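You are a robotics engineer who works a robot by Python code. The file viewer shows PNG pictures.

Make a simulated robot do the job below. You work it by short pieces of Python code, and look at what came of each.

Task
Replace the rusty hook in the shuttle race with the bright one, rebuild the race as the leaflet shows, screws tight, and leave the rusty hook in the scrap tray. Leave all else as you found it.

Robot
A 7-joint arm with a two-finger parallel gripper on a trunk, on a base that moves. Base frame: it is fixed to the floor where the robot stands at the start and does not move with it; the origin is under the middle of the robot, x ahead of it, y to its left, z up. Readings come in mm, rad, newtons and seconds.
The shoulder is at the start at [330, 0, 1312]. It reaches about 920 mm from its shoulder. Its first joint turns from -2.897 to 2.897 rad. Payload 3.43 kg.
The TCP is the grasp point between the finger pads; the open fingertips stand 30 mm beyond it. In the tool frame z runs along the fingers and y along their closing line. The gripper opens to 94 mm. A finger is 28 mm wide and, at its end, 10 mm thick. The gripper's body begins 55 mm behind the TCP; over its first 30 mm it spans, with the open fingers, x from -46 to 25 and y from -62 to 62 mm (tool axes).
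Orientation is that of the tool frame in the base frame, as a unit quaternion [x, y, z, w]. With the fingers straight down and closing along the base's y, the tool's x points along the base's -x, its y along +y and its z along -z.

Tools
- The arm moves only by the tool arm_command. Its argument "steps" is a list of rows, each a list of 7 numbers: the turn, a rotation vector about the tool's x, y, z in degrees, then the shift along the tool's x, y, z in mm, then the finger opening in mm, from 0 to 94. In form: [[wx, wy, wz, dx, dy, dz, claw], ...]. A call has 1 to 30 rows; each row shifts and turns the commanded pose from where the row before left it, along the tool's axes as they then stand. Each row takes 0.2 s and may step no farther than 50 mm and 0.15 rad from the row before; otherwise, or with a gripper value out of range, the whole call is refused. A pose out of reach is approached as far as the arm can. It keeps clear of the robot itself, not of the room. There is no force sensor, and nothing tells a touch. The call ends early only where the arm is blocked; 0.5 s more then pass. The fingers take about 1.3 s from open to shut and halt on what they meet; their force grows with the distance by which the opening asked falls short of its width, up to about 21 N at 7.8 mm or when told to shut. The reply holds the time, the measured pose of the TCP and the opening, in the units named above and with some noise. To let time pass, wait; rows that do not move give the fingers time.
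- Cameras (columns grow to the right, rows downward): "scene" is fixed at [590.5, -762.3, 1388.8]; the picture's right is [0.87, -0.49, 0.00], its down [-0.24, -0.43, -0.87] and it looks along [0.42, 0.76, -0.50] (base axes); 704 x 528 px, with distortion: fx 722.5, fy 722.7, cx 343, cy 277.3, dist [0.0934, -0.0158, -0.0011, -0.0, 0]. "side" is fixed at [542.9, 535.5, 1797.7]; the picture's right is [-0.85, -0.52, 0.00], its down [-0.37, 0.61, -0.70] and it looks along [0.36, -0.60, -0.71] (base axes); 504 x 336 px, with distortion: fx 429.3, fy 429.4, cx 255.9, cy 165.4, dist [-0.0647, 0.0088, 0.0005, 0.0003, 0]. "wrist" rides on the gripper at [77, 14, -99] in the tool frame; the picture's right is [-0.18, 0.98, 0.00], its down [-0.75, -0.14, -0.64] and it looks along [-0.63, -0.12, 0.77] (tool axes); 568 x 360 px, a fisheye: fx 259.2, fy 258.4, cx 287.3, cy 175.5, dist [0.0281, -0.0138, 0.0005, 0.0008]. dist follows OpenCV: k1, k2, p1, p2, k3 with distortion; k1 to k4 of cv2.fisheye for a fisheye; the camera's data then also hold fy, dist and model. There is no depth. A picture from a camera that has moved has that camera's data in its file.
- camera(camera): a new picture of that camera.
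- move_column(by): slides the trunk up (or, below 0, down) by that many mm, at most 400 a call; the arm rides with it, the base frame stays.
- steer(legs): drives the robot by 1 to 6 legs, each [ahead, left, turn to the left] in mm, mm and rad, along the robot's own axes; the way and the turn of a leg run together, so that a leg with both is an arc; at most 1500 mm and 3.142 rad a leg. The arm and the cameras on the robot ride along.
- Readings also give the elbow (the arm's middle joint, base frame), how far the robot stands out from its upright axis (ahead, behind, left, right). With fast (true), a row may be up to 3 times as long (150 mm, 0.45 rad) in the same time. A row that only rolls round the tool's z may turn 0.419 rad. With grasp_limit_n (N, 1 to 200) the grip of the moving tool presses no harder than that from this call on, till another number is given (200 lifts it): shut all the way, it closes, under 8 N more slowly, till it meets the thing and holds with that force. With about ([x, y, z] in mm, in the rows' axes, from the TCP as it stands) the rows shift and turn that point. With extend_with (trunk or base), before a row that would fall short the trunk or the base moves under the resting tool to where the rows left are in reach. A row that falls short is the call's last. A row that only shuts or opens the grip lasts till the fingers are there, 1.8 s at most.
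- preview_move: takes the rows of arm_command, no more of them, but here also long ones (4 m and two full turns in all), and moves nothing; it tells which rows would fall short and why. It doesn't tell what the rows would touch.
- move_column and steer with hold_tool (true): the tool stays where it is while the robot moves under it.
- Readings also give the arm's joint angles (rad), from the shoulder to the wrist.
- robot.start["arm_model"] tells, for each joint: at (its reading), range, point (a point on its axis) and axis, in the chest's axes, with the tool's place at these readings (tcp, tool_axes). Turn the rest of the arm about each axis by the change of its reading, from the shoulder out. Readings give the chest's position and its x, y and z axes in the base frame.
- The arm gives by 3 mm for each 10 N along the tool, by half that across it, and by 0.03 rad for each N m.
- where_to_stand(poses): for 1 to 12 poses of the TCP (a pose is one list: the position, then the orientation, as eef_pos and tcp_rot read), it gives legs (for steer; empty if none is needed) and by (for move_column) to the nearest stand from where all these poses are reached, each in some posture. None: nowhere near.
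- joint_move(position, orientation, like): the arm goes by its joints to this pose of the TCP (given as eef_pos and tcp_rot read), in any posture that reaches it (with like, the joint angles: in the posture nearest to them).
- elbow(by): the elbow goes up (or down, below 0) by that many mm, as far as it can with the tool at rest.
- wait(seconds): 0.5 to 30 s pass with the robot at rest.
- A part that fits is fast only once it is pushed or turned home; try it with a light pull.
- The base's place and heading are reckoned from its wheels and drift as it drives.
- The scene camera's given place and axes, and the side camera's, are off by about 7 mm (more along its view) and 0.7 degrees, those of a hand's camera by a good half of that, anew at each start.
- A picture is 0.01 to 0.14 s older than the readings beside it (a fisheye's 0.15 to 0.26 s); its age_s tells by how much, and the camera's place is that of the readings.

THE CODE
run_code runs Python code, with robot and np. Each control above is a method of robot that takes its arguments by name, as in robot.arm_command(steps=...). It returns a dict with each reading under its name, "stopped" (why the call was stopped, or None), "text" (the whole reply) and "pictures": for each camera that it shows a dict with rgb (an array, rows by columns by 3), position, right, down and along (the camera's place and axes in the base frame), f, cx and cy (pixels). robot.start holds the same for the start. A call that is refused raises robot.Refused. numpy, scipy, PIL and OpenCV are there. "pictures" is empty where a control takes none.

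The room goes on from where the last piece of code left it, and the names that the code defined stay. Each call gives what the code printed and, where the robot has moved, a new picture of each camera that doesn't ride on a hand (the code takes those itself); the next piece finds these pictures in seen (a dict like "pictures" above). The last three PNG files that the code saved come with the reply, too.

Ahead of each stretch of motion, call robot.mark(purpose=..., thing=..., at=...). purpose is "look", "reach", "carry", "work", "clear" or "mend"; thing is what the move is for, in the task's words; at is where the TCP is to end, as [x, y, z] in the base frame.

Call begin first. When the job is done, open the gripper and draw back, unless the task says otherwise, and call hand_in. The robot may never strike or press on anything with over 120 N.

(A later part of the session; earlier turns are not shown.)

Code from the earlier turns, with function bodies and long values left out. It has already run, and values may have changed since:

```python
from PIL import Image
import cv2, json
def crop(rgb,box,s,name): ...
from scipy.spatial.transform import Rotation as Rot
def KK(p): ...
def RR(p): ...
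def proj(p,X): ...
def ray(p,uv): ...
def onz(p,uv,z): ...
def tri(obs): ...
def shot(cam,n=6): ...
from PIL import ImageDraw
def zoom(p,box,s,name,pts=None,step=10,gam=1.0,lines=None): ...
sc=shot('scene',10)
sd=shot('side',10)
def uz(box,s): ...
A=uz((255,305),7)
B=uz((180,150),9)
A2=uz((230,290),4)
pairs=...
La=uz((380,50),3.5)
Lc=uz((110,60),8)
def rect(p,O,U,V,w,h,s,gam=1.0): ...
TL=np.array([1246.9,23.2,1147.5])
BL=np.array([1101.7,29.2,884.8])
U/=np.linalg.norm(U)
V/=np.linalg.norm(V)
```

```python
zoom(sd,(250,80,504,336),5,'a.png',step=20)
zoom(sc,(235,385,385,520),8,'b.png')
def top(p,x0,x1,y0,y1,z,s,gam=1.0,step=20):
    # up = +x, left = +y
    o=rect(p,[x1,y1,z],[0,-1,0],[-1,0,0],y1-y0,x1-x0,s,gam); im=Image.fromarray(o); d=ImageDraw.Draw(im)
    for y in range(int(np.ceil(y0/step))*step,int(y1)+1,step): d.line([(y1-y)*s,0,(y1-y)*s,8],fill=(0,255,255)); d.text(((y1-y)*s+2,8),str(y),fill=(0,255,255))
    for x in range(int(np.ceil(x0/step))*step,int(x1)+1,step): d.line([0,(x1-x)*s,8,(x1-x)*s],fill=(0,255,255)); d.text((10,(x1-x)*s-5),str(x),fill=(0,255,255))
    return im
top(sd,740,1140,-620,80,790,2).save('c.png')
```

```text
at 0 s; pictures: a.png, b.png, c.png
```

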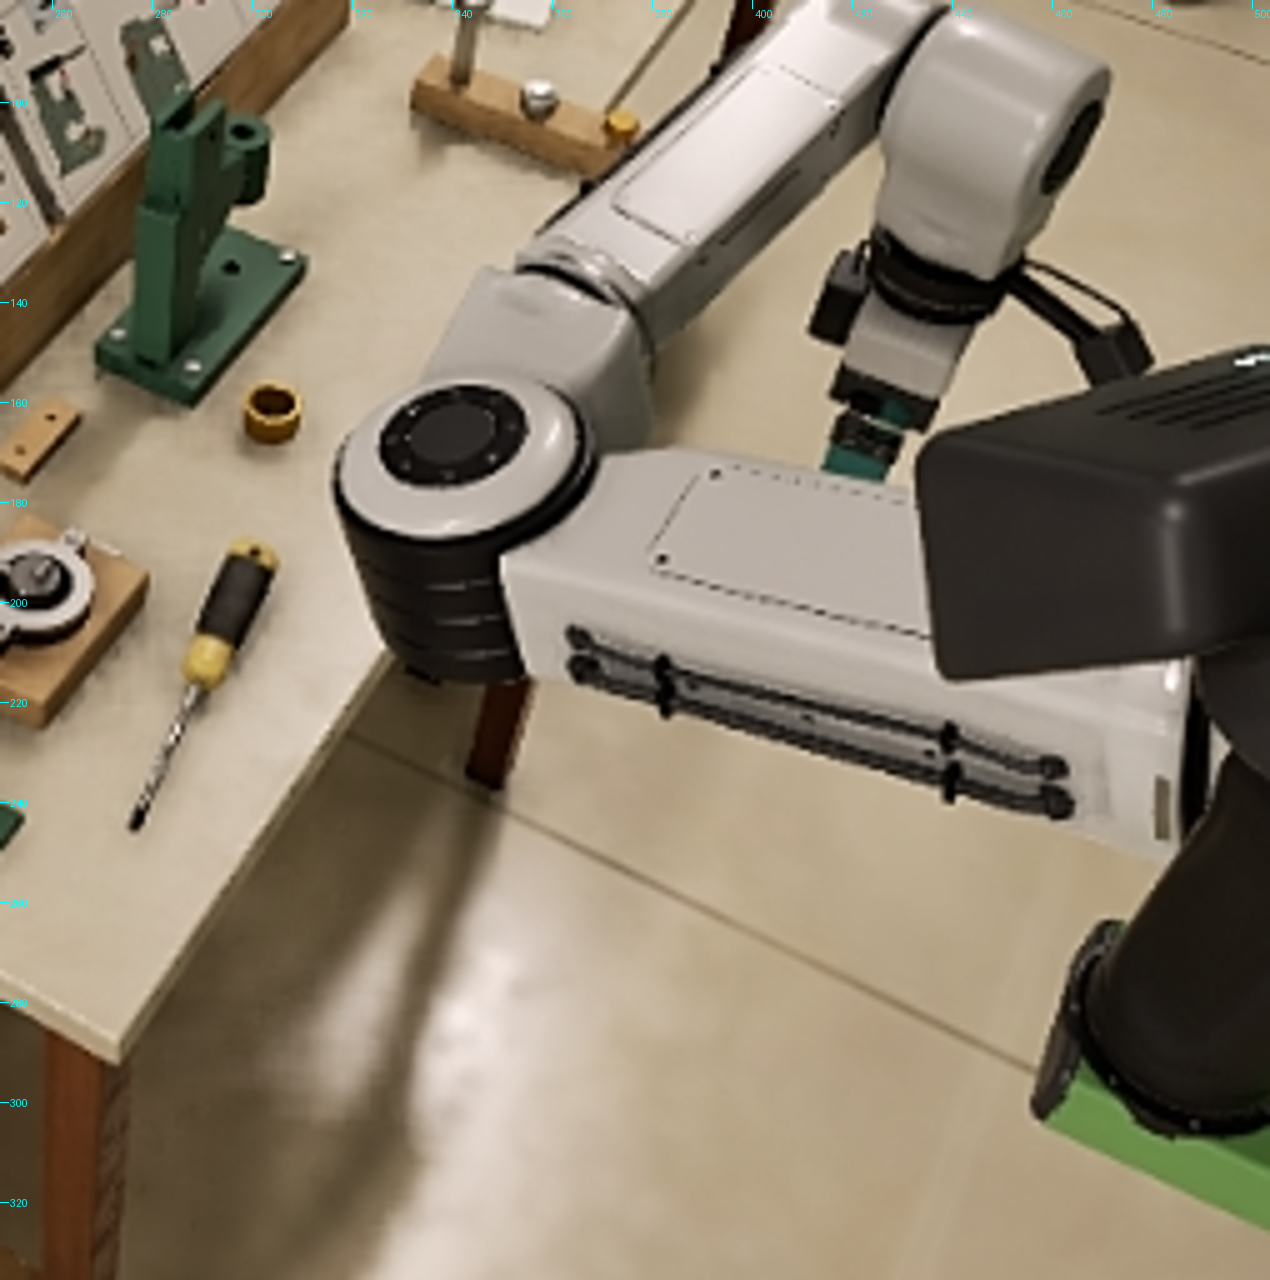

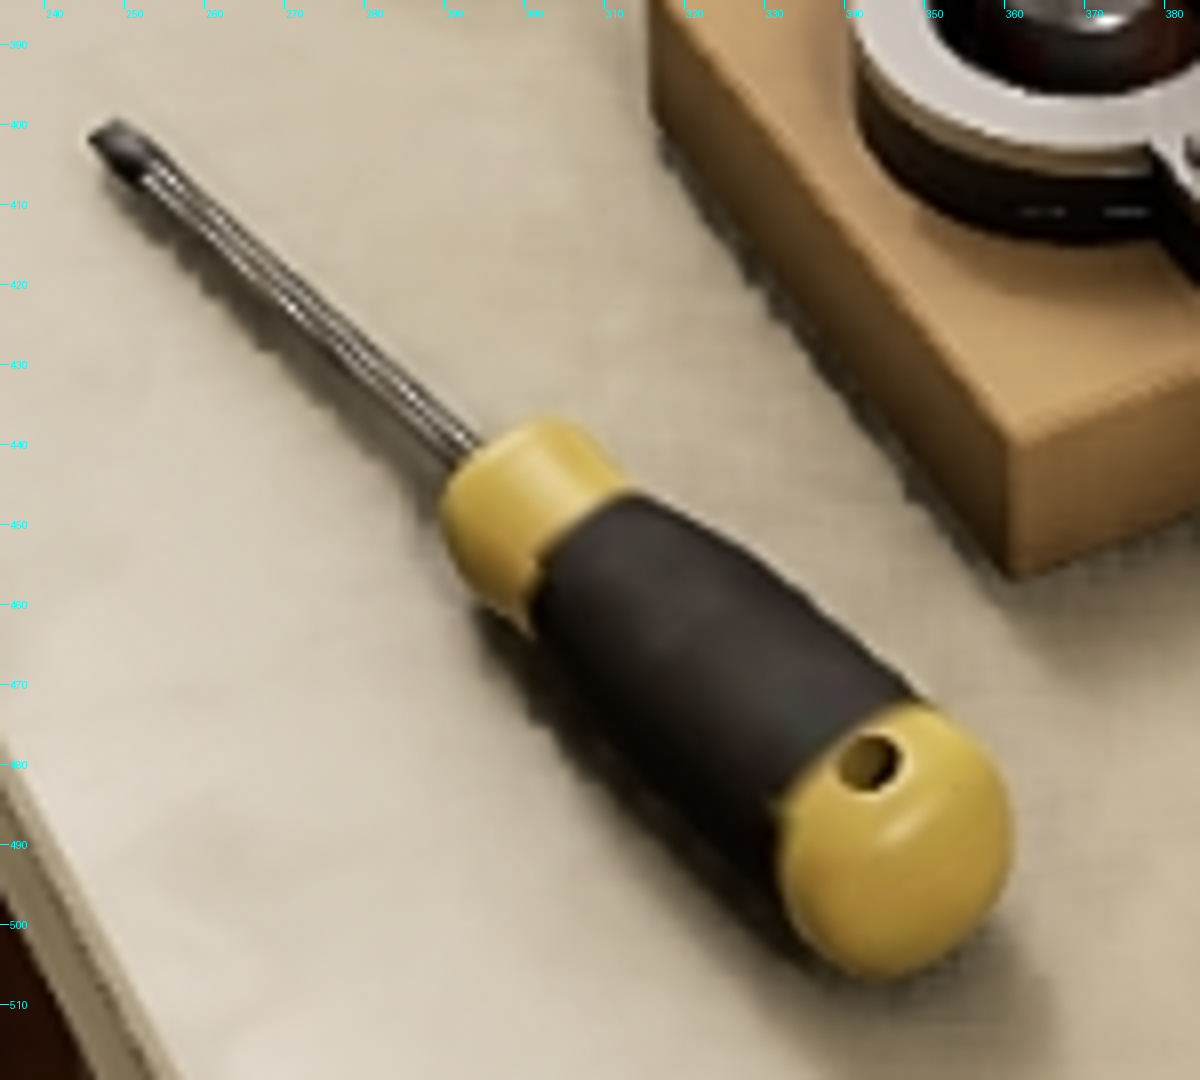

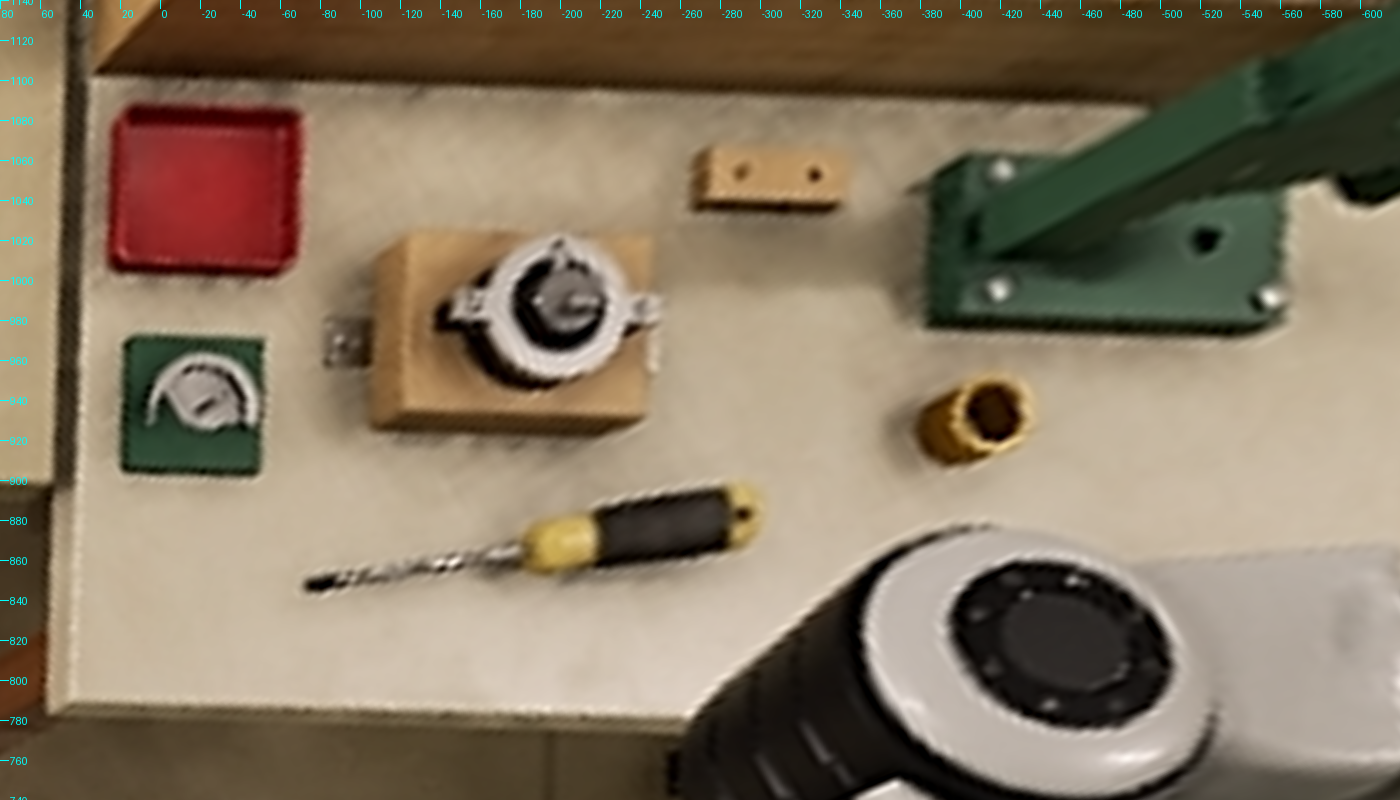

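```python
st=robot.start
P0=np.array(st['eef_pos']); R0=Rot.from_quat(st['tcp_rot']).as_matrix()
def toolview(p,P,R,y=0,s=3,xr=(-130,130),zr=(-280,50)):
    O=P+R@np.array([xr[0],y,zr[0]]); o=rect(p,O,R[:,0],R[:,2],xr[1]-xr[0],zr[1]-zr[0],s,0.7); im=Image.fromarray(o); d=ImageDraw.Draw(im)
    for x in range(-200,200,20): d.line([(x-xr[0])*s,0,(x-xr[0])*s,8],fill=(0,255,255)); d.text(((x-xr[0])*s+2,8),str(x),fill=(0,255,255))
    for z in range(-300,300,20): d.line([0,(z-zr[0])*s,8,(z-zr[0])*s],fill=(0,255,255)); d.text((10,(z-zr[0])*s-5),str(z),fill=(0,255,255))
    return im
def hcat(ims,name=None):
    W=sum(i.width for i in ims); H=max(i.height for i in ims); o=Image.new('RGB',(W,H)); x=0
    for i in ims: o.paste(i,(x,0)); x+=i.width
    if name: o.save(name)
    return o
hcat([toolview(sd,P0,R0),toolview(sc,P0,R0)],'a.png')
zoom(sc,(0,0,200,528),2.4,'b.png',gam=0.6,step=20)
am=st['arm_model']; q0=np.array(am['at']); rng=np.array(am['range']); pts=np.array(am['point']); axs=np.array(am['axis']); axs/=np.linalg.norm(axs,axis=1,keepdims=True)
def fk(q,chest):
    R=np.eye(3); t=np.zeros(3); J=[];O=[]
    for i in range(7):
        J.append(R@axs[i]); O.append(R@pts[i]+t+chest)
        Ri=Rot.from_rotvec(axs[i]*(q[i]-q0[i])).as_matrix(); t=t+R@(pts[i]-Ri@pts[i]); R=R@Ri
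    return R@np.array(am['tcp'])+t+chest, R@np.array(am['tool_axes']).T, np.array(O), np.array(J)
ch0=np.array(st['chest position'])
print(fk(q0,ch0)[:3]); print(fk(np.zeros(7),np.zeros(3)))
print(robot.where_to_stand(poses=[[963,-164,870,0,1,0,0],[1047,-320,830,0,1,0,0],[1040,-15,830,0,1,0,0],[963,-122,1020,0,1,0,0]])['text'])
```

```text
(array([ 569.7, -332.1, 1025.5]), array([[-1., -0.,  0.],
       [-0.,  1.,  0.],
       [-0.,  0., -1.]]), array([[ 330.6,    0.3, 1411.3],
       [ 330.6,    0.3, 1311.3],
       [ 435.1,    4.2, 1273.1],
       [ 681.1,  -24.2, 1186.4],
       [ 688.6, -135.5, 1192.7],
       [ 569.6, -332.1, 1230.5],
       [ 569.6, -332.1, 1160.5]]))
(array([  -0.04,  -64.61, -904.65]), array([[-1.,  0.,  0.],
       [ 0.,  1.,  0.],
       [-0.,  0., -1.]]), array([[  -0.3 ,    0.  ,  100.3 ],
       [  -0.3 ,    0.  ,    0.3 ],
       [  -0.31,    0.04, -111.03],
       [  37.29,    0.13, -370.69],
       [  -0.28,    0.1 , -475.92],
       [  -0.19,  -64.58, -699.65],
       [  -0.16,  -64.59, -769.65]]), array([[ 0.,  0., -1.],
       [-0., -1., -0.],
       [ 0.,  0., -1.],
       [ 0., -1., -0.],
       [ 0.,  0., -1.],
       [-0., -1., -0.],
       [ 0.,  0., -1.]]))
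legs: [[225.0, -75.0, 0.0]]
by: -100.0
at 0 s; pictures: scene, side, a.png, b.png
```

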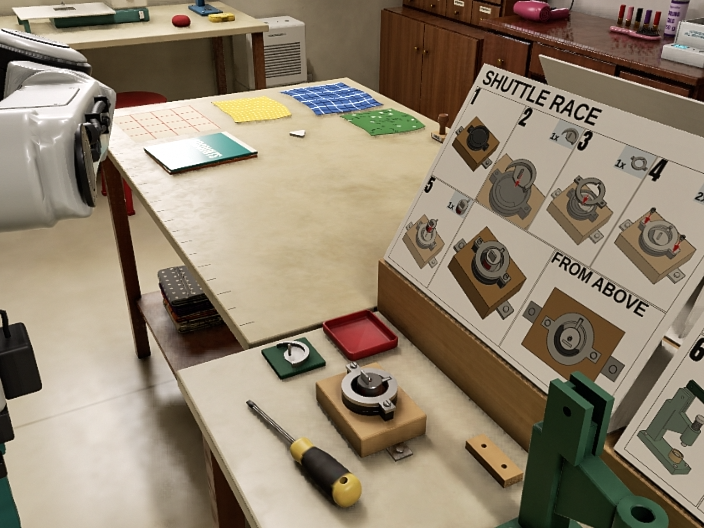

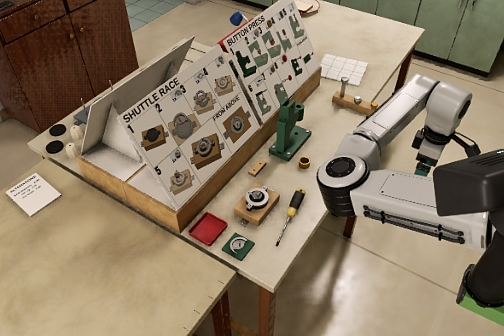

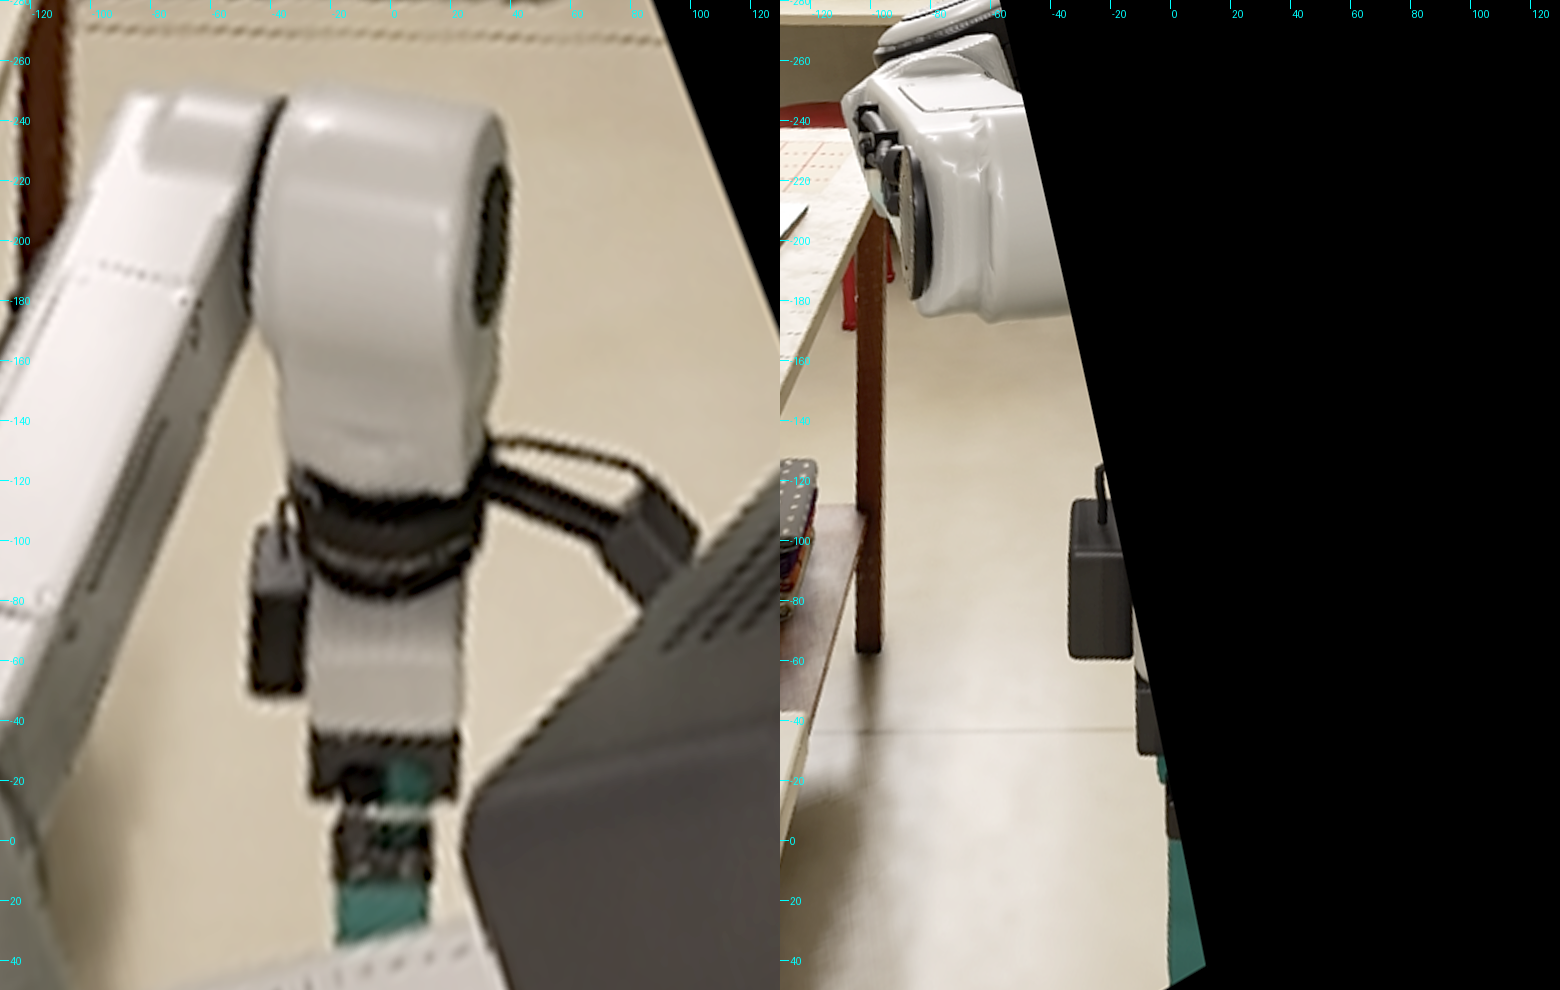

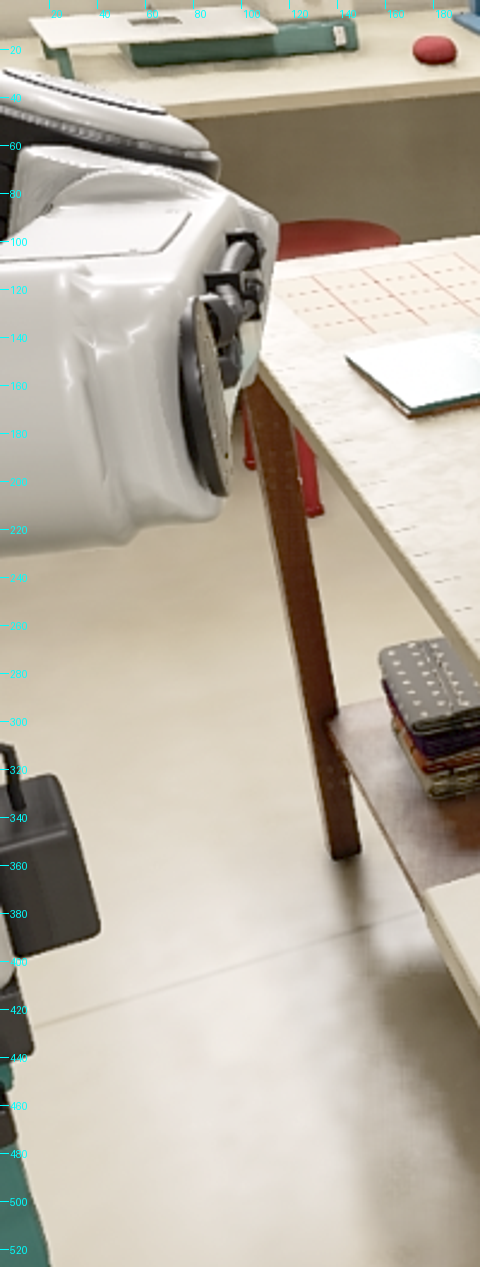

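```python
def Rz(a): return Rot.from_euler('z',a,degrees=True).as_matrix()
RD=np.diag([-1.,1,-1])
def down(yaw): return Rz(yaw)@RD   # yaw 0: camera on -x side ; yaw -90: camera on +y side
def ik(P,R,q,chest,it=60,center=0.0):
    q=q.copy()
    for k in range(it):
        p,r,O,J=fk(q,chest); e=np.r_[(P-p)/300,Rot.from_matrix(R@r.T).as_rotvec()]
        if np.linalg.norm(e)<1e-4 and center==0: break
        Jm=np.r_[np.cross(J,p-O).T/300,J.T]
        Ji=Jm.T@np.linalg.inv(Jm@Jm.T+1e-3*np.eye(6)); dq=Ji@e
        n=np.abs(dq).max(); dq*=min(1,0.3/max(n,1e-9)); q=np.clip(q+dq,rng[:,0],rng[:,1])
    return q,np.linalg.norm(e)
def sols(P,R,chest,n=40,seed=0):
    rs=np.random.RandomState(seed); out=[]
    for i in range(n):
        q=rs.uniform(rng[:,0],rng[:,1]); q[0]=rs.uniform(-1.5,1.5); q[1]=rs.uniform(0.3,2)
        q,e=ik(P,R,q,chest)
        if e<1e-3: out.append(q)
    return out
dS=np.array([-0.14,0.99,0]); dS/=np.linalg.norm(dS)
def Rsd(th):
    t=np.radians(th); z=dS*np.cos(t)+np.array([0,0,-np.sin(t)]); x=dS*np.sin(t)+np.array([0,0,np.cos(t)]); return np.c_[x,np.cross(z,x),z]
for ch in [(560,-75,1211),(600,-160,1311),(600,-250,1311)]:
    ch=np.array(ch,float); print(ch)
    S=sols(np.array([868,-262,818.]),Rsd(26),ch,40)
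    S=sorted(S,key=lambda q:(np.sign(q[5]),q[2]))
    for q in S: print(q,fk(q,ch)[2][3],np.minimum(q-rng[:,0],rng[:,1]-q).min().round(2))
```

```text
[ 560.  -75. 1211.]
[ 1.3   1.54 -2.32  1.49  2.86 -1.24  0.89] [ 685.64 -424.11 1175.16] 0.0
[ 1.41  1.44 -2.15  1.53  2.65 -1.29  1.05] [ 647.47 -430.92 1142.99] 0.21
[ 1.66  0.67 -1.32  1.64  1.83 -2.01  1.6 ] [ 575.48 -314.57  925.99] 0.0
[-1.54 -1.15  1.32  1.6   2.25 -1.52  1.35] [ 584.31 -411.17 1051.77] 0.0
[-1.48 -0.67  1.83  1.64  1.83 -2.01  1.6 ] [ 575.47 -314.59  925.97] 0.0
[ 0.22  1.36  2.22  1.21 -1.65 -2.01 -0.06] [ 901.82 -183.97 1110.64] 0.0
[ 0.25  1.39  2.29  1.21 -1.72 -1.96 -0.05] [ 901.93 -192.99 1121.8 ] 0.05
[ 0.34  1.49  2.48  1.22 -1.9  -1.82 -0.02] [ 897.71 -220.51 1151.03] 0.09
[ 0.39  1.53  2.57  1.22 -1.98 -1.76  0.  ] [ 893.47 -234.18 1163.23] 0.0
[ 1.62  0.99 -1.82  1.23 -1.06  1.69 -2.07] [ 581.96 -380.32  998.39] 0.32
[ 1.63  0.8  -1.54  1.21 -1.33  1.88 -2.  ] [ 582.77 -342.92  952.97] 0.12
[ 1.6   0.69 -1.34  1.21 -1.49  2.01 -1.98] [ 589.95 -317.32  929.5 ] 0.0
[ 1.6   0.69 -1.34  1.21 -1.49  2.01 -1.98] [ 589.95 -317.32  929.5 ] 0.0
[ 1.6   0.69 -1.34  1.21 -1.49  2.01 -1.98] [ 589.96 -317.3   929.48] 0.0
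[ 1.6   0.69 -1.34  1.21 -1.49  2.01 -1.98] [ 589.97 -317.26  929.45] 0.0
[-1.54 -0.69  1.8   1.21 -1.49  2.01 -1.98] [ 589.94 -317.34  929.49] 0.0
[0.19 1.38 2.16 1.64 1.32 2.01 2.64] [ 907.5  -172.72 1118.92] 0.0
[ 600. -160. 1311.]
[ 1.22  1.37 -2.47  1.53  2.86 -0.98  0.78] [ 744.72 -488.15 1209.62] 0.0
[ 1.35  1.3  -2.34  1.58  2.62 -1.02  0.96] [ 703.57 -495.56 1186.18] 0.22
[-1.21 -0.39  1.55  1.69  1.51 -2.01  1.46] [ 584.72 -304.66  967.93] 0.0
[ 0.    1.08  2.18  1.26 -1.31 -2.01 -0.1 ] [ 917.42 -191.02 1118.56] 0.0
[ 0.22  1.28  2.53  1.25 -1.72 -1.69 -0.12] [ 933.72 -256.57 1176.54] 0.04
[ 0.24  1.3   2.57  1.25 -1.76 -1.66 -0.11] [ 933.53 -263.76 1181.5 ] 0.0
[ 0.24  1.3   2.57  1.25 -1.76 -1.66 -0.11] [ 933.53 -263.76 1181.5 ] 0.0
[ 1.72  0.81 -2.01  1.26 -1.21  1.53 -2.14] [ 593.91 -420.82 1044.87] 0.48
[ 1.82  0.55 -1.68  1.25 -1.59  1.82 -2.09] [ 587.97 -354.34  993.27] 0.18
[ 1.83  0.39 -1.43  1.26 -1.83  2.01 -2.12] [ 598.73 -309.45  969.67] 0.0
[-1.31 -0.39  1.71  1.26 -1.83  2.01 -2.12] [ 598.74 -309.42  969.64] 0.0
[-0.03  1.11  2.26  1.69  1.63  2.01  2.6 ] [ 922.66 -179.2  1125.87] 0.0
[ 600. -250. 1311.]
[ 1.14  1.35 -2.46  1.71  2.86 -0.74  0.86] [ 770.61 -562.6  1201.2 ] 0.0
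[ 1.24  1.29 -2.39  1.75  2.65 -0.77  1.02] [ 738.4  -571.58 1183.26] 0.18
[-0.26  1.1   2.27  1.45 -1.17 -2.01 -0.09] [ 916.48 -194.   1122.7 ] 0.0
[-0.01  1.29  2.57  1.43 -1.55 -1.67 -0.16] [ 948.35 -265.49 1179.93] 0.0
[-0.01  1.29  2.57  1.43 -1.55 -1.67 -0.16] [ 948.35 -265.49 1179.93] 0.0
[-0.01  1.29  2.57  1.43 -1.55 -1.67 -0.16] [ 948.35 -265.49 1179.93] 0.0
[ 1.76  0.74 -2.1   1.44 -1.29  1.38 -1.98] [ 587.58 -487.49 1024.07] 0.46
[ 1.89  0.56 -1.96  1.43 -1.52  1.6  -1.95] [ 574.08 -436.55  989.44] 0.41
[-0.28  1.14  2.4   1.85  1.78  2.    2.62] [ 920.31 -184.66 1132.43] 0.01
at 0 s; pictures: none, as the robot has not moved
```

```python
zoom(sc,(480,360,704,528),5,'a.png',gam=0.6)
zoom(sd,(260,85,325,175),12,'b.png',gam=0.6)
```

```text
at 0 s; pictures: a.png, b.png
```

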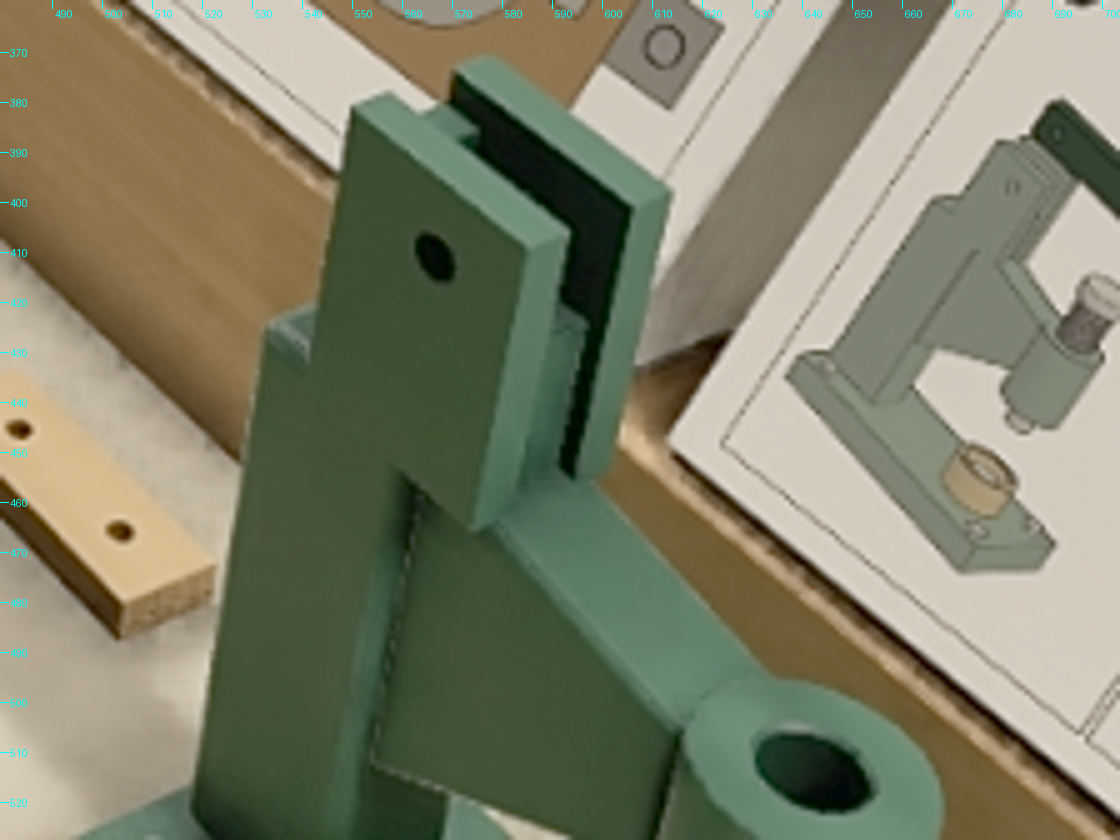

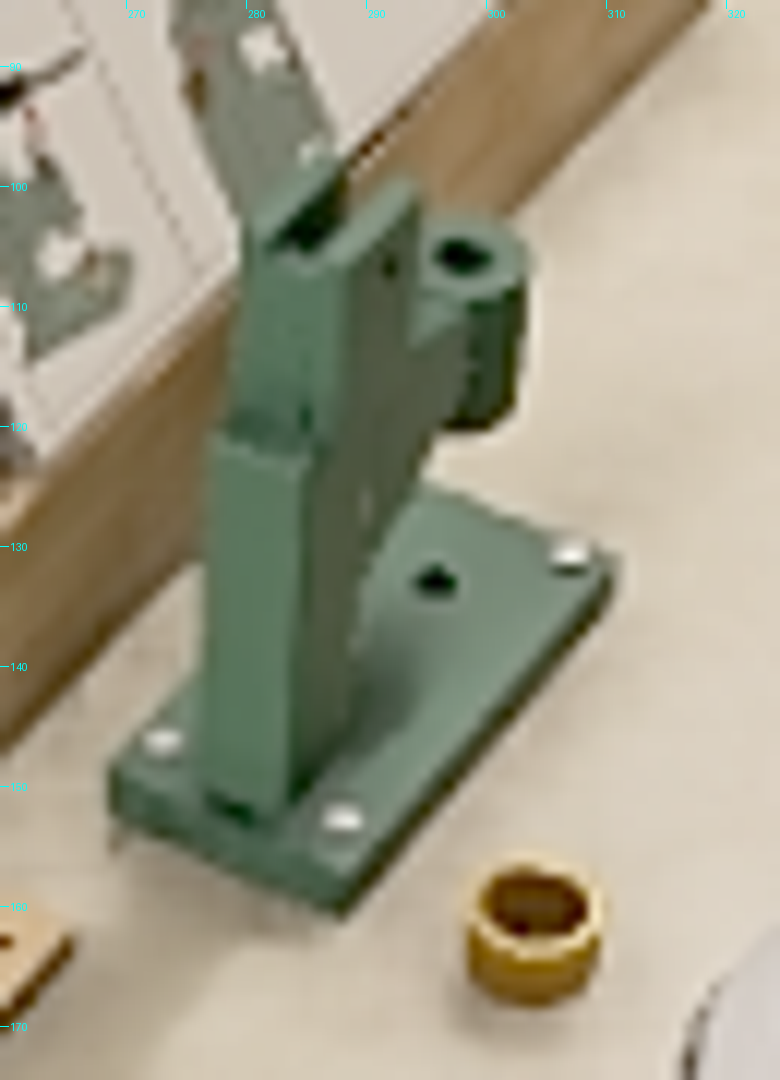

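```python
A=uz((480,360),5); B=uz((260,85),12)
for k,(a,b) in {'top-+':(A(355,105),B(345,262)),'top--':(A(528,248),B(418,178)),'top++':(A(490,56),B(243,228)),'sh':(A(268,328),B(310,455)),'bore':(A(813,770),B(463,256)),'foot':(A(192,810),B(293,815))}.items(): print(k,*tri([(sc,a),(sd,b)]))
print(onz(sd,B(535,970),790),onz(sd,B(535,905),810),onz(sd,B(535,905),815))
A=uz((235,385),8)
print('tip',onz(sc,A(103,130),792),'front',onz(sc,A(480,465),801),'butt',onz(sc,A(897,858),805),'hole',onz(sc,A(870,763),817))
for th in [26,32,38]:
  for ch in [(560,-75,1311),(620,-120,1311),(600,-200,1311),(620,-120,1411)]:
    ch=np.array(ch,float); print(th,ch)
    t=np.radians(th); P=np.array([868,-262,790+30*np.sin(t)+14*np.cos(t)+1])
    for qi in [[0.2,1.28,2.45,1.25,-1.72,-1.7,-0.12],[1.72,0.81,-2.01,1.26,-1.21,1.53,-2.14],[1.35,1.3,-2.34,1.58,2.62,-1.02,0.96],[-0.03,1.11,2.4,1.69,1.63,1.9,2.6]]:
        q,e=ik(P,Rsd(th),np.array(qi),ch); p,r,O,J=fk(q,ch)
        print('  ',q,round(e,3),'elb',O[3].round(),'fore',(O[5]-64.6*J[5]).round(),np.minimum(q-rng[:,0],rng[:,1]-q).min().round(2))
```

```text
top-+ [ 998.68 -405.88  993.17] [array([ 1.5, -1.2]), array([0.3, 0.5])]
top-- [ 998.77 -447.05  992.34] [array([ 2.5, -2. ]), array([0.5, 0.7])]
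top++ [1029.04 -406.36  992.46] [array([ 0.7, -0.6]), array([0.1, 0.2])]
sh [ 999.01 -395.69  935.42] [array([ 2.7, -2.1]), array([0.6, 0.8])]
bore [1012.45 -508.15  922.63] [array([ 1.5, -1.1]), array([0.3, 0.4])]
foot [ 998.09 -395.3   808.39] [array([ 1.3, -1. ]), array([0.3, 0.4])]
[ 922.01 -394.14  790.  ] [ 925.71 -397.94  810.  ] [ 923.78 -393.22  815.  ]
tip [836.11 -70.39 792.  ] front [ 851.3  -177.66  801.  ] butt [ 865.63 -276.01  805.  ] hole [ 864.95 -269.85  817.  ]
26 [ 560.  -75. 1311.]
   [ 0.4   1.22  2.42  0.86 -1.74 -1.81  0.09] 0.0 elb [ 861. -230. 1156.] fore [ 957. -433.  912.] 0.14
   [ 1.48  0.87 -1.85  0.88 -1.11  1.67 -2.33] 0.0 elb [ 620. -349. 1065.] fore [ 853. -471.  864.] 0.33
   [ 1.29  1.25 -2.23  1.21  2.63 -1.33  0.89] 0.0 elb [ 684. -397. 1171.] fore [ 931. -417.  952.] 0.23
   [0.24 1.12 2.15 1.33 1.56 2.   2.78] 0.0 elb [ 867. -184. 1130.] fore [ 833. -443.  927.] 0.01
26 [ 620. -120. 1311.]
   [ 0.29  1.24  2.45  1.19 -1.73 -1.75 -0.14] 0.0 elb [ 940. -240. 1162.] fore [ 958. -439.  898.] 0.11
   [ 1.76  0.85 -2.01  1.2  -1.19  1.59 -2.22] 0.0 elb [ 603. -390. 1055.] fore [ 858. -472.  860.] 0.42
   [ 1.41  1.31 -2.35  1.52  2.61 -1.12  0.9 ] 0.0 elb [ 703. -462. 1189.] fore [ 930. -417.  952.] 0.21
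   [0.1  1.11 2.23 1.63 1.54 1.97 2.56] 0.0 elb [ 938. -183. 1127.] fore [ 838. -437.  938.] 0.03
26 [ 600. -200. 1311.]
   [ 0.12  1.29  2.55  1.34 -1.65 -1.67 -0.14] 0.0 elb [ 942. -262. 1178.] fore [ 958. -439.  898.] 0.02
   [ 1.75  0.78 -2.05  1.35 -1.25  1.47 -2.07] 0.0 elb [ 589. -450. 1035.] fore [ 867. -473.  856.] 0.52
   [ 1.32  1.29 -2.36  1.66  2.61 -0.91  1.  ] 0.0 elb [ 714. -531. 1183.] fore [ 925. -416.  956.] 0.21
   [-0.08  1.19  2.38  1.77  1.62  1.91  2.6 ] 0.0 elb [ 934. -201. 1147.] fore [ 837. -438.  937.] 0.1
26 [ 620. -120. 1411.]
   [ 0.43  0.99  2.46  0.73 -1.7  -1.68  0.06] 0.0 elb [ 877. -264. 1183.] fore [ 957. -434.  910.] 0.1
   [ 1.54  0.72 -1.96  0.74 -1.18  1.58 -2.51] 0.0 elb [ 661. -353. 1123.] fore [ 844. -468.  873.] 0.43
   [ 1.31  1.04 -2.32  1.1   2.54 -1.24  0.77] 0.0 elb [ 725. -410. 1202.] fore [ 937. -418.  947.] 0.25
   [0.26 0.92 2.26 1.21 1.66 1.85 2.77] 0.0 elb [ 884. -220. 1168.] fore [ 833. -443.  928.] 0.16
32 [ 560.  -75. 1311.]
   [ 0.34  1.26  2.4   0.99 -1.72 -1.73  0.04] 0.0 elb [ 877. -213. 1172.] fore [ 956. -424.  929.] 0.17
   [ 1.54  0.9  -1.86  1.01 -1.18  1.59 -2.25] 0.0 elb [ 605. -358. 1072.] fore [ 856. -466.  885.] 0.41
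   [ 1.3   1.32 -2.27  1.33  2.6  -1.18  0.93] 0.0 elb [ 682. -407. 1195.] fore [ 927. -401.  971.] 0.26
   [0.17 1.15 2.14 1.45 1.6  1.94 2.74] 0.0 elb [ 879. -163. 1140.] fore [ 832. -429.  949.] 0.07
32 [ 620. -120. 1311.]
   [ 0.24  1.28  2.43  1.29 -1.7  -1.67 -0.19] 0.0 elb [ 951. -225. 1176.] fore [ 956. -431.  917.] 0.13
   [ 1.79  0.88 -2.02  1.3  -1.26  1.52 -2.15] 0.0 elb [ 594. -397. 1064.] fore [ 861. -467.  882.] 0.49
   [ 1.39  1.38 -2.39  1.63  2.58 -0.97  0.95] 0.0 elb [ 709. -469. 1213.] fore [ 926. -401.  972.] 0.17
   [0.05 1.14 2.23 1.73 1.6  1.91 2.54] 0.0 elb [ 946. -166. 1136.] fore [ 837. -422.  958.] 0.1
32 [ 600. -200. 1311.]
   [ 0.07  1.33  2.53  1.43 -1.61 -1.6  -0.17] 0.0 elb [ 950. -246. 1193.] fore [ 956. -431.  918.] 0.04
   [ 1.76  0.82 -2.06  1.43 -1.32  1.4  -2.  ] 0.0 elb [ 584. -459. 1044.] fore [ 870. -469.  878.] 0.5
   [ 1.28  1.36 -2.4   1.76  2.57 -0.77  1.06] 0.0 elb [ 726. -535. 1208.] fore [ 919. -400.  975.] 0.17
   [-0.13  1.22  2.38  1.85  1.68  1.84  2.58] 0.0 elb [ 939. -182. 1158.] fore [ 836. -424.  956.] 0.17
32 [ 620. -120. 1411.]
   [ 0.35  1.05  2.45  0.89 -1.66 -1.59 -0.02] 0.0 elb [ 899. -248. 1200.] fore [ 956. -426.  927.] 0.11
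   [ 1.63  0.75 -2.    0.9  -1.27  1.48 -2.42] 0.0 elb [ 640. -363. 1129.] fore [ 848. -463.  891.] 0.52
   [ 1.32  1.12 -2.38  1.25  2.51 -1.07  0.83] 0.0 elb [ 724. -425. 1224.] fore [ 932. -403.  968.] 0.19
   [0.17 0.96 2.27 1.35 1.72 1.79 2.72] 0.0 elb [ 900. -198. 1178.] fore [ 832. -428.  950.] 0.22
38 [ 560.  -75. 1311.]
   [ 0.27  1.3   2.37  1.11 -1.69 -1.65 -0.01] 0.0 elb [ 890. -195. 1186.] fore [ 955. -413.  946.] 0.19
   [ 1.58  0.93 -1.88  1.12 -1.25  1.52 -2.18] 0.0 elb [ 594. -366. 1081.] fore [ 858. -459.  905.] 0.49
   [ 1.29  1.39 -2.32  1.45  2.56 -1.04  0.98] 0.0 elb [ 685. -414. 1219.] fore [ 921. -384.  989.] 0.24
   [0.11 1.17 2.14 1.55 1.64 1.87 2.72] 0.0 elb [ 888. -143. 1148.] fore [ 830. -414.  968.] 0.14
38 [ 620. -120. 1311.]
   [ 0.19  1.31  2.42  1.39 -1.66 -1.59 -0.22] 0.0 elb [ 961. -210. 1190.] fore [ 954. -422.  936.] 0.15
   [ 1.81  0.92 -2.04  1.39 -1.33  1.45 -2.08] 0.0 elb [ 586. -405. 1073.] fore [ 864. -461.  902.] 0.53
   [ 1.36  1.45 -2.43  1.73  2.54 -0.83  1.01] 0.0 elb [ 719. -472. 1238.] fore [ 920. -384.  990.] 0.13
   [-0.01  1.17  2.23  1.82  1.65  1.84  2.53] 0.0 elb [ 952. -147. 1145.] fore [ 835. -407.  976.] 0.16
38 [ 600. -200. 1311.]
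   [ 0.02  1.37  2.52  1.51 -1.57 -1.52 -0.2 ] 0.0 elb [ 956. -230. 1207.] fore [ 954. -421.  937.] 0.05
   [ 1.76  0.86 -2.08  1.52 -1.39  1.34 -1.91] 0.0 elb [ 582. -470. 1054.] fore [ 874. -462.  899.] 0.49
   [ 1.23  1.44 -2.45  1.85  2.53 -0.62  1.13] 0.0 elb [ 745. -535. 1234.] fore [ 913. -382.  993.] 0.12
   [-0.18  1.25  2.38  1.94  1.74  1.77  2.58] 0.0 elb [ 942. -163. 1168.] fore [ 834. -408.  974.] 0.19
38 [ 620. -120. 1411.]
   [ 0.28  1.09  2.45  1.02 -1.61 -1.51 -0.08] 0.0 elb [ 917. -231. 1215.] fore [ 955. -416.  943.] 0.12
   [ 1.69  0.78 -2.03  1.03 -1.35  1.4  -2.33] 0.0 elb [ 625. -371. 1136.] fore [ 851. -457.  910.] 0.53
   [ 1.31  1.19 -2.44  1.39  2.48 -0.91  0.9 ] 0.0 elb [ 728. -437. 1247.] fore [ 926. -385.  987.] 0.13
   [0.09 0.99 2.29 1.47 1.78 1.72 2.68] 0.0 elb [ 912. -176. 1187.] fore [ 831. -412.  970.] 0.27
at 0 s; pictures: none, as the robot has not moved
```

```python
def Ry(a): return Rot.from_euler('y',a,degrees=True).as_matrix()
def margin(q): return np.minimum(q-rng[:,0],rng[:,1]-q).min().round(2)
for ch in [np.array([620,-120,1381.]),np.array([600,-170,1381.])]:
  print(ch)
  qb=np.array([-0.3,1.1,1.6,1.6,1.6,1.1,0.])
  for nm,P,yaw in [('case',[956,-164,880],90),('casepark',[850,-5,850],90),('scr+',[964,-122,866],0),('rack',[1046,-320,830],0),('ring',[965,-300,822],90),('tray',[1036,-15,840],0),('felt',[926,-15,835],0)]:
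    for q7 in [0,2,-2]:
        qq=qb.copy(); qq[6]=q7; q,e=ik(np.array(P,float),down(yaw),qq,ch)
        if e<1e-3: break
    print(nm,q,round(e,3),fk(q,ch)[2][3].round(),margin(q))
  al=26; tipT=np.array([160*np.sin(np.radians(al)),0,22+160*np.cos(np.radians(al))])
  for S in [np.array([961,-205,837.])]:
    q=np.array([-0.3,1.4,1.9,1.6,1.2,1.1,2.0])
    for yaw in range(-30,300,30):
        R=down(yaw)@Ry(-al); q,e=ik(S-R@tipT,R,q,ch); print(yaw,q,round(e,3),fk(q,ch)[2][3].round(),margin(q),(R@np.array([np.sin(np.radians(al)),0,np.cos(np.radians(al))])))
```

```text
[ 620. -120. 1381.]
case [-0.91  1.2   2.33  2.14  2.33  1.21  0.05] 0.0 [ 848.  130. 1224.] 0.24
casepark [-1.69  1.09  2.53  2.22  2.58  1.27  0.62] 0.0 [ 604.  195. 1182.] 0.04
scr+ [-0.95  1.27  2.39  2.09  2.32  1.09  1.68] 0.0 [ 842.  147. 1245.] 0.17
rack [-0.34  1.13  2.13  1.61  2.1   1.09  1.61] 0.0 [ 938.  -41. 1203.] 0.44
ring [-0.5   1.05  2.24  1.84  2.31  1.17 -0.12] 0.0 [ 907.    2. 1178.] 0.32
tray [-1.05  1.24  2.29  1.79  2.13  1.    2.11] 0.0 [ 815.  163. 1238.] 0.28
felt [-1.2   1.31  2.54  2.05  2.4   0.95  1.87] 0.0 [ 766.  199. 1254.] 0.03
-30 [-0.93  1.5   2.44  2.51  2.86  1.08  1.65] 0.003 [ 860.  160. 1327.] 0.0 [ 0. -0. -1.]
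0 [-0.87  1.3   2.35  2.53  2.81  1.53  1.25] 0.0 [ 866.  130. 1256.] 0.04 [ 0.  0. -1.]
30 [-0.79  1.09  2.18  2.46  2.67  1.92  0.88] 0.0 [ 867.   86. 1192.] 0.09 [ 0.  0. -1.]
60 [-0.64  1.15  2.05  2.37  2.32  2.01  0.28] 0.0 [ 907.   51. 1216.] 0.0 [ 0.  0. -1.]
90 [-0.58  1.18  1.92  2.25  2.01  2.01 -0.19] 0.0 [ 922.   36. 1228.] 0.0 [ 0.  0. -1.]
120 [-0.6   1.14  1.8   2.14  1.81  2.01 -0.58] 0.0 [ 915.   39. 1218.] 0.0 [-0.  0. -1.]
150 [-0.68  1.06  1.69  2.07  1.7   1.99 -0.96] 0.0 [ 893.   53. 1196.] 0.01 [-0.  0. -1.]
180 [-0.8   0.98  1.62  2.06  1.67  1.93 -1.35] 0.0 [ 860.   74. 1172.] 0.07 [-0.  0. -1.]
210 [-0.96  0.88  1.6   2.13  1.72  1.85 -1.75] 0.0 [ 815.   92. 1145.] 0.16 [-0. -0. -1.]
240 [-1.15  0.77  1.65  2.25  1.87  1.77 -2.15] 0.0 [ 758.   98. 1112.] 0.24 [-0.  0. -1.]
270 [-1.36  0.63  1.79  2.38  2.13  1.72 -2.56] 0.0 [ 700.   81. 1077.] 0.18 [-0. -0. -1.]
[ 600. -170. 1381.]
case [-1.01  1.23  2.31  2.09  2.29  1.18  0.21] 0.0 [ 804.  105. 1233.] 0.26
casepark [-1.49  1.33  2.57  2.14  2.46  0.99  0.5 ] 0.0 [ 649.  179. 1261.] 0.0
scr+ [-1.04  1.29  2.36  2.03  2.26  1.06  1.85] 0.0 [ 799.  118. 1252.] 0.2
rack [-0.45  1.13  2.14  1.61  2.1   1.08  1.72] 0.0 [ 908.  -56. 1206.] 0.43
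ring [-0.62  1.07  2.26  1.85  2.3   1.15  0.  ] 0.0 [ 872.  -10. 1184.] 0.31
tray [-1.09  1.24  2.23  1.67  2.05  0.99  2.29] 0.0 [ 786.  120. 1239.] 0.33
felt [-1.26  1.32  2.48  1.97  2.29  0.91  2.06] 0.0 [ 729.  158. 1260.] 0.08
-30 [-1.04  1.59  2.46  2.47  2.85  0.9   1.73] 0.0 [ 809.  138. 1360.] 0.01 [ 0. -0. -1.]
0 [-1.    1.4   2.37  2.51  2.8   1.37  1.34] 0.0 [ 816.  120. 1290.] 0.06 [ 0.  0. -1.]
30 [-0.92  1.21  2.22  2.47  2.66  1.77  0.94] 0.0 [ 828.   82. 1228.] 0.1 [ 0.  0. -1.]
60 [-0.82  1.11  2.05  2.37  2.43  2.01  0.49] 0.0 [ 846.   44. 1201.] 0.0 [ 0.  0. -1.]
90 [-0.72  1.18  1.94  2.25  2.08  2.01 -0.04] 0.0 [ 876.   27. 1227.] 0.0 [ 0.  0. -1.]
120 [-0.72  1.16  1.82  2.13  1.86  2.01 -0.45] 0.0 [ 876.   25. 1223.] 0.0 [-0.  0. -1.]
150 [-0.78  1.08  1.7   2.04  1.73  2.01 -0.83] 0.0 [ 857.   32. 1203.] 0.0 [-0.  0. -1.]
180 [-0.88  1.    1.61  2.02  1.67  1.96 -1.22] 0.0 [ 827.   47. 1180.] 0.05 [-0.  0. -1.]
210 [-1.03  0.91  1.57  2.07  1.7   1.88 -1.62] 0.0 [ 783.   61. 1153.] 0.13 [-0. -0. -1.]
240 [-1.2   0.8   1.59  2.18  1.81  1.79 -2.02] 0.0 [ 730.   63. 1121.] 0.21 [-0.  0. -1.]
270 [-1.4   0.66  1.69  2.31  2.04  1.74 -2.44] 0.0 [ 674.   45. 1086.] 0.25 [-0. -0. -1.]
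at 0 s; pictures: none, as the robot has not moved
```

```python
mid=rng.mean(1); half=(rng[:,1]-rng[:,0])/2
def fkf(q,chest):
    R=np.eye(3); t=np.zeros(3); J=np.zeros((7,3));O=np.zeros((7,3))
    for i in range(7):
        J[i]=R@axs[i]; O[i]=R@pts[i]+t+chest
        Ri=cv2.Rodrigues(axs[i]*(q[i]-q0[i]))[0]; t=t+R@(pts[i]-Ri@pts[i]); R=R@Ri
    return R@np.array(am['tcp'])+t+chest, R@np.array(am['tool_axes']).T, O, J
def ikc(P,R,q,chest,it=50):
    q=q.copy()
    for k in range(it+8):
        p,r,O,J=fkf(q,chest); e=np.r_[(P-p)/300,cv2.Rodrigues(R@r.T)[0].ravel()]
        Jm=np.r_[np.cross(J,p-O).T/300,J.T]; Ji=Jm.T@np.linalg.inv(Jm@Jm.T+1e-4*np.eye(6)); dq=Ji@e
        if k<it:
            g=np.exp(-(q-rng[:,0])/0.25)-np.exp(-(rng[:,1]-q)/0.25); g[6]*=0.2; N=np.eye(7)-Ji@Jm; d=N@g*0.5; dq+=d*min(1,0.08/max(np.abs(d).max(),1e-9))
        dq*=min(1,0.3/max(np.abs(dq).max(),1e-9)); q=np.clip(q+dq,rng[:,0],rng[:,1])
    return q,np.linalg.norm(e)
def mg6(q): return np.minimum(q-rng[:,0],rng[:,1]-q)[:6].min()
for ch in [(480,-100,1381),(520,-100,1381),(560,-100,1381),(520,-180,1381),(520,-30,1381),(520,-100,1311),(480,-100,1311)]:
  ch=np.array(ch,float); out=[]
  qb=np.array([-0.3,1.1,1.6,1.6,1.6,1.1,0.])
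  for nm,P,yaw in [('case',[956,-164,880],90),('park',[850,-5,850],90),('rack',[1046,-320,830],0),('tray',[1036,-15,840],0),('felt',[926,-15,835],0)]:
    q,e=ikc(np.array(P,float),down(yaw),qb,ch); out.append(f'{nm} {mg6(q):.2f}/{q[3]:.2f}'+('!' if e>2e-3 else ''))
  q,e=ikc(np.array([868,-262,818.]),Rsd(30),np.array([0.17,0.96,2.27,1.35,1.72,1.79,2.72]),ch); out.append(f'pick {q} {mg6(q):.2f}'+('!' if e>2e-3 else ''))
  print(ch,*out)
  for S in [np.array([961,-205,837.]),np.array([964,-122,837.])]:
    q=np.array([-0.3,1.4,1.9,1.6,1.2,1.1,2.0]); o=[]
    for yaw in range(-60,270,30):
        R=down(yaw)@Ry(-al); q,e=ikc(S-R@tipT,R,q,ch,20); o.append(f'{mg6(q):.2f}'+('!' if e>2e-3 else '')+f'({q[6]:.1f})')
    print('    ',*o)
```

```text
[ 480. -100. 1381.] case 0.60/1.70 park 0.40/1.94 rack 0.80/0.84 tray 0.72/1.22 felt 0.54/1.67 pick [0.39 1.01 2.24 0.77 1.63 1.77 3.  ] 0.24!
     0.47(2.8) 0.39(2.2) 0.32(1.5) 0.47(0.9) 0.46(0.4) 0.45(0.1) 0.44(-0.3) 0.46(-0.6) 0.52(-1.0) 0.64(-1.5) 0.79(-2.0)
     0.48!(3.0) 0.39(2.4) 0.29(1.7) 0.42(1.0) 0.47(0.5) 0.45(0.1) 0.44(-0.2) 0.46(-0.5) 0.50(-0.9) 0.60(-1.3) 0.74(-1.8)
[ 520. -100. 1381.] case 0.53/1.84 park 0.31/2.04 rack 0.76/1.13 tray 0.66/1.42 felt 0.46/1.80 pick [0.31 1.05 2.27 1.03 1.6  1.78 3.  ] 0.23
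     0.35(2.8) 0.29(2.2) 0.26(1.4) 0.35(0.8) 0.44(0.3) 0.44(-0.1) 0.46(-0.4) 0.49(-0.7) 0.55(-1.1) 0.67(-1.6) 0.66(-2.1)
     0.36(3.0) 0.28(2.4) 0.22(1.7) 0.30(1.0) 0.40(0.4) 0.44(0.0) 0.45(-0.3) 0.48(-0.6) 0.53(-1.0) 0.63(-1.4) 0.68(-1.9)
[ 560. -100. 1381.] case 0.46/1.96 park 0.21/2.12 rack 0.69/1.33 tray 0.59/1.58 felt 0.38/1.91 pick [0.29 1.07 2.3  1.2  1.56 1.77 2.86] 0.24
     0.24(2.7) 0.19(2.2) 0.19(1.3) 0.24(0.7) 0.36(0.2) 0.44(-0.2) 0.47(-0.5) 0.51(-0.8) 0.58(-1.2) 0.66(-1.7) 0.51(-2.2)
     0.25(2.9) 0.17(2.4) 0.14(1.6) 0.19(0.9) 0.28(0.3) 0.42(-0.1) 0.46(-0.4) 0.49(-0.7) 0.55(-1.1) 0.65(-1.5) 0.54(-2.0)
[ 520. -180. 1381.] case 0.52/1.85 park 0.38/1.96 rack 0.71/1.28 tray 0.67/1.33 felt 0.50/1.73 pick [0.05 1.08 2.36 1.3  1.72 1.77 2.92] 0.21
     0.35(2.9) 0.27(2.4) 0.21(1.7) 0.29(0.9) 0.39(0.4) 0.44(0.0) 0.45(-0.3) 0.48(-0.6) 0.53(-1.0) 0.63(-1.4) 0.67(-1.9)
     0.25!(3.0) 0.31(2.6) 0.24(2.0) 0.29(1.2) 0.37(0.6) 0.44(0.2) 0.45(-0.2) 0.47(-0.5) 0.51(-0.8) 0.59(-1.3) 0.71(-1.7)
[ 520.  -30. 1381.] case 0.56/1.79 park 0.28/2.07 rack 0.83/0.90 tray 0.65/1.45 felt 0.45/1.82 pick [0.75 0.91 2.09 0.34 1.57 1.81 3.  ] 0.20!
     0.39(2.6) 0.30(2.0) 0.33(1.3) 0.45(0.7) 0.45(0.2) 0.45(-0.1) 0.45(-0.4) 0.49(-0.8) 0.57(-1.2) 0.69(-1.7) 0.69(-2.2)
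     0.35(2.8) 0.29(2.2) 0.25(1.5) 0.35(0.8) 0.44(0.3) 0.44(-0.0) 0.46(-0.4) 0.48(-0.7) 0.55(-1.1) 0.66(-1.5) 0.67(-2.1)
[ 520. -100. 1311.] case 0.57/2.00 park 0.35/2.22 rack 0.74/1.36 tray 0.66/1.61 felt 0.49/1.98 pick [0.24 1.26 2.33 1.36 1.46 1.79 2.87] 0.22
     0.25(2.7) 0.18(2.1) 0.18(1.4) 0.25(0.8) 0.38(0.3) 0.41(-0.1) 0.41(-0.4) 0.44(-0.7) 0.51(-1.1) 0.62(-1.6) 0.58(-2.1)
     0.26(3.0) 0.17(2.3) 0.14(1.6) 0.19(0.9) 0.30(0.4) 0.41(0.0) 0.41(-0.3) 0.43(-0.6) 0.48(-1.0) 0.58(-1.5) 0.61(-2.0)
[ 480. -100. 1311.] case 0.63/1.86 park 0.45/2.11 rack 0.77/1.14 tray 0.71/1.43 felt 0.56/1.86 pick [0.25 1.24 2.31 1.2  1.5  1.81 3.  ] 0.19
     0.38(2.8) 0.30(2.2) 0.30(1.5) 0.37(0.9) 0.43(0.4) 0.41(0.1) 0.40(-0.3) 0.42(-0.6) 0.47(-1.0) 0.59(-1.5) 0.73(-2.1)
     0.39!(3.0) 0.29(2.4) 0.27(1.7) 0.31(1.0) 0.43(0.5) 0.41(0.1) 0.40(-0.2) 0.41(-0.5) 0.45(-0.9) 0.55(-1.4) 0.70(-1.9)
at 0 s; pictures: none, as the robot has not moved
```

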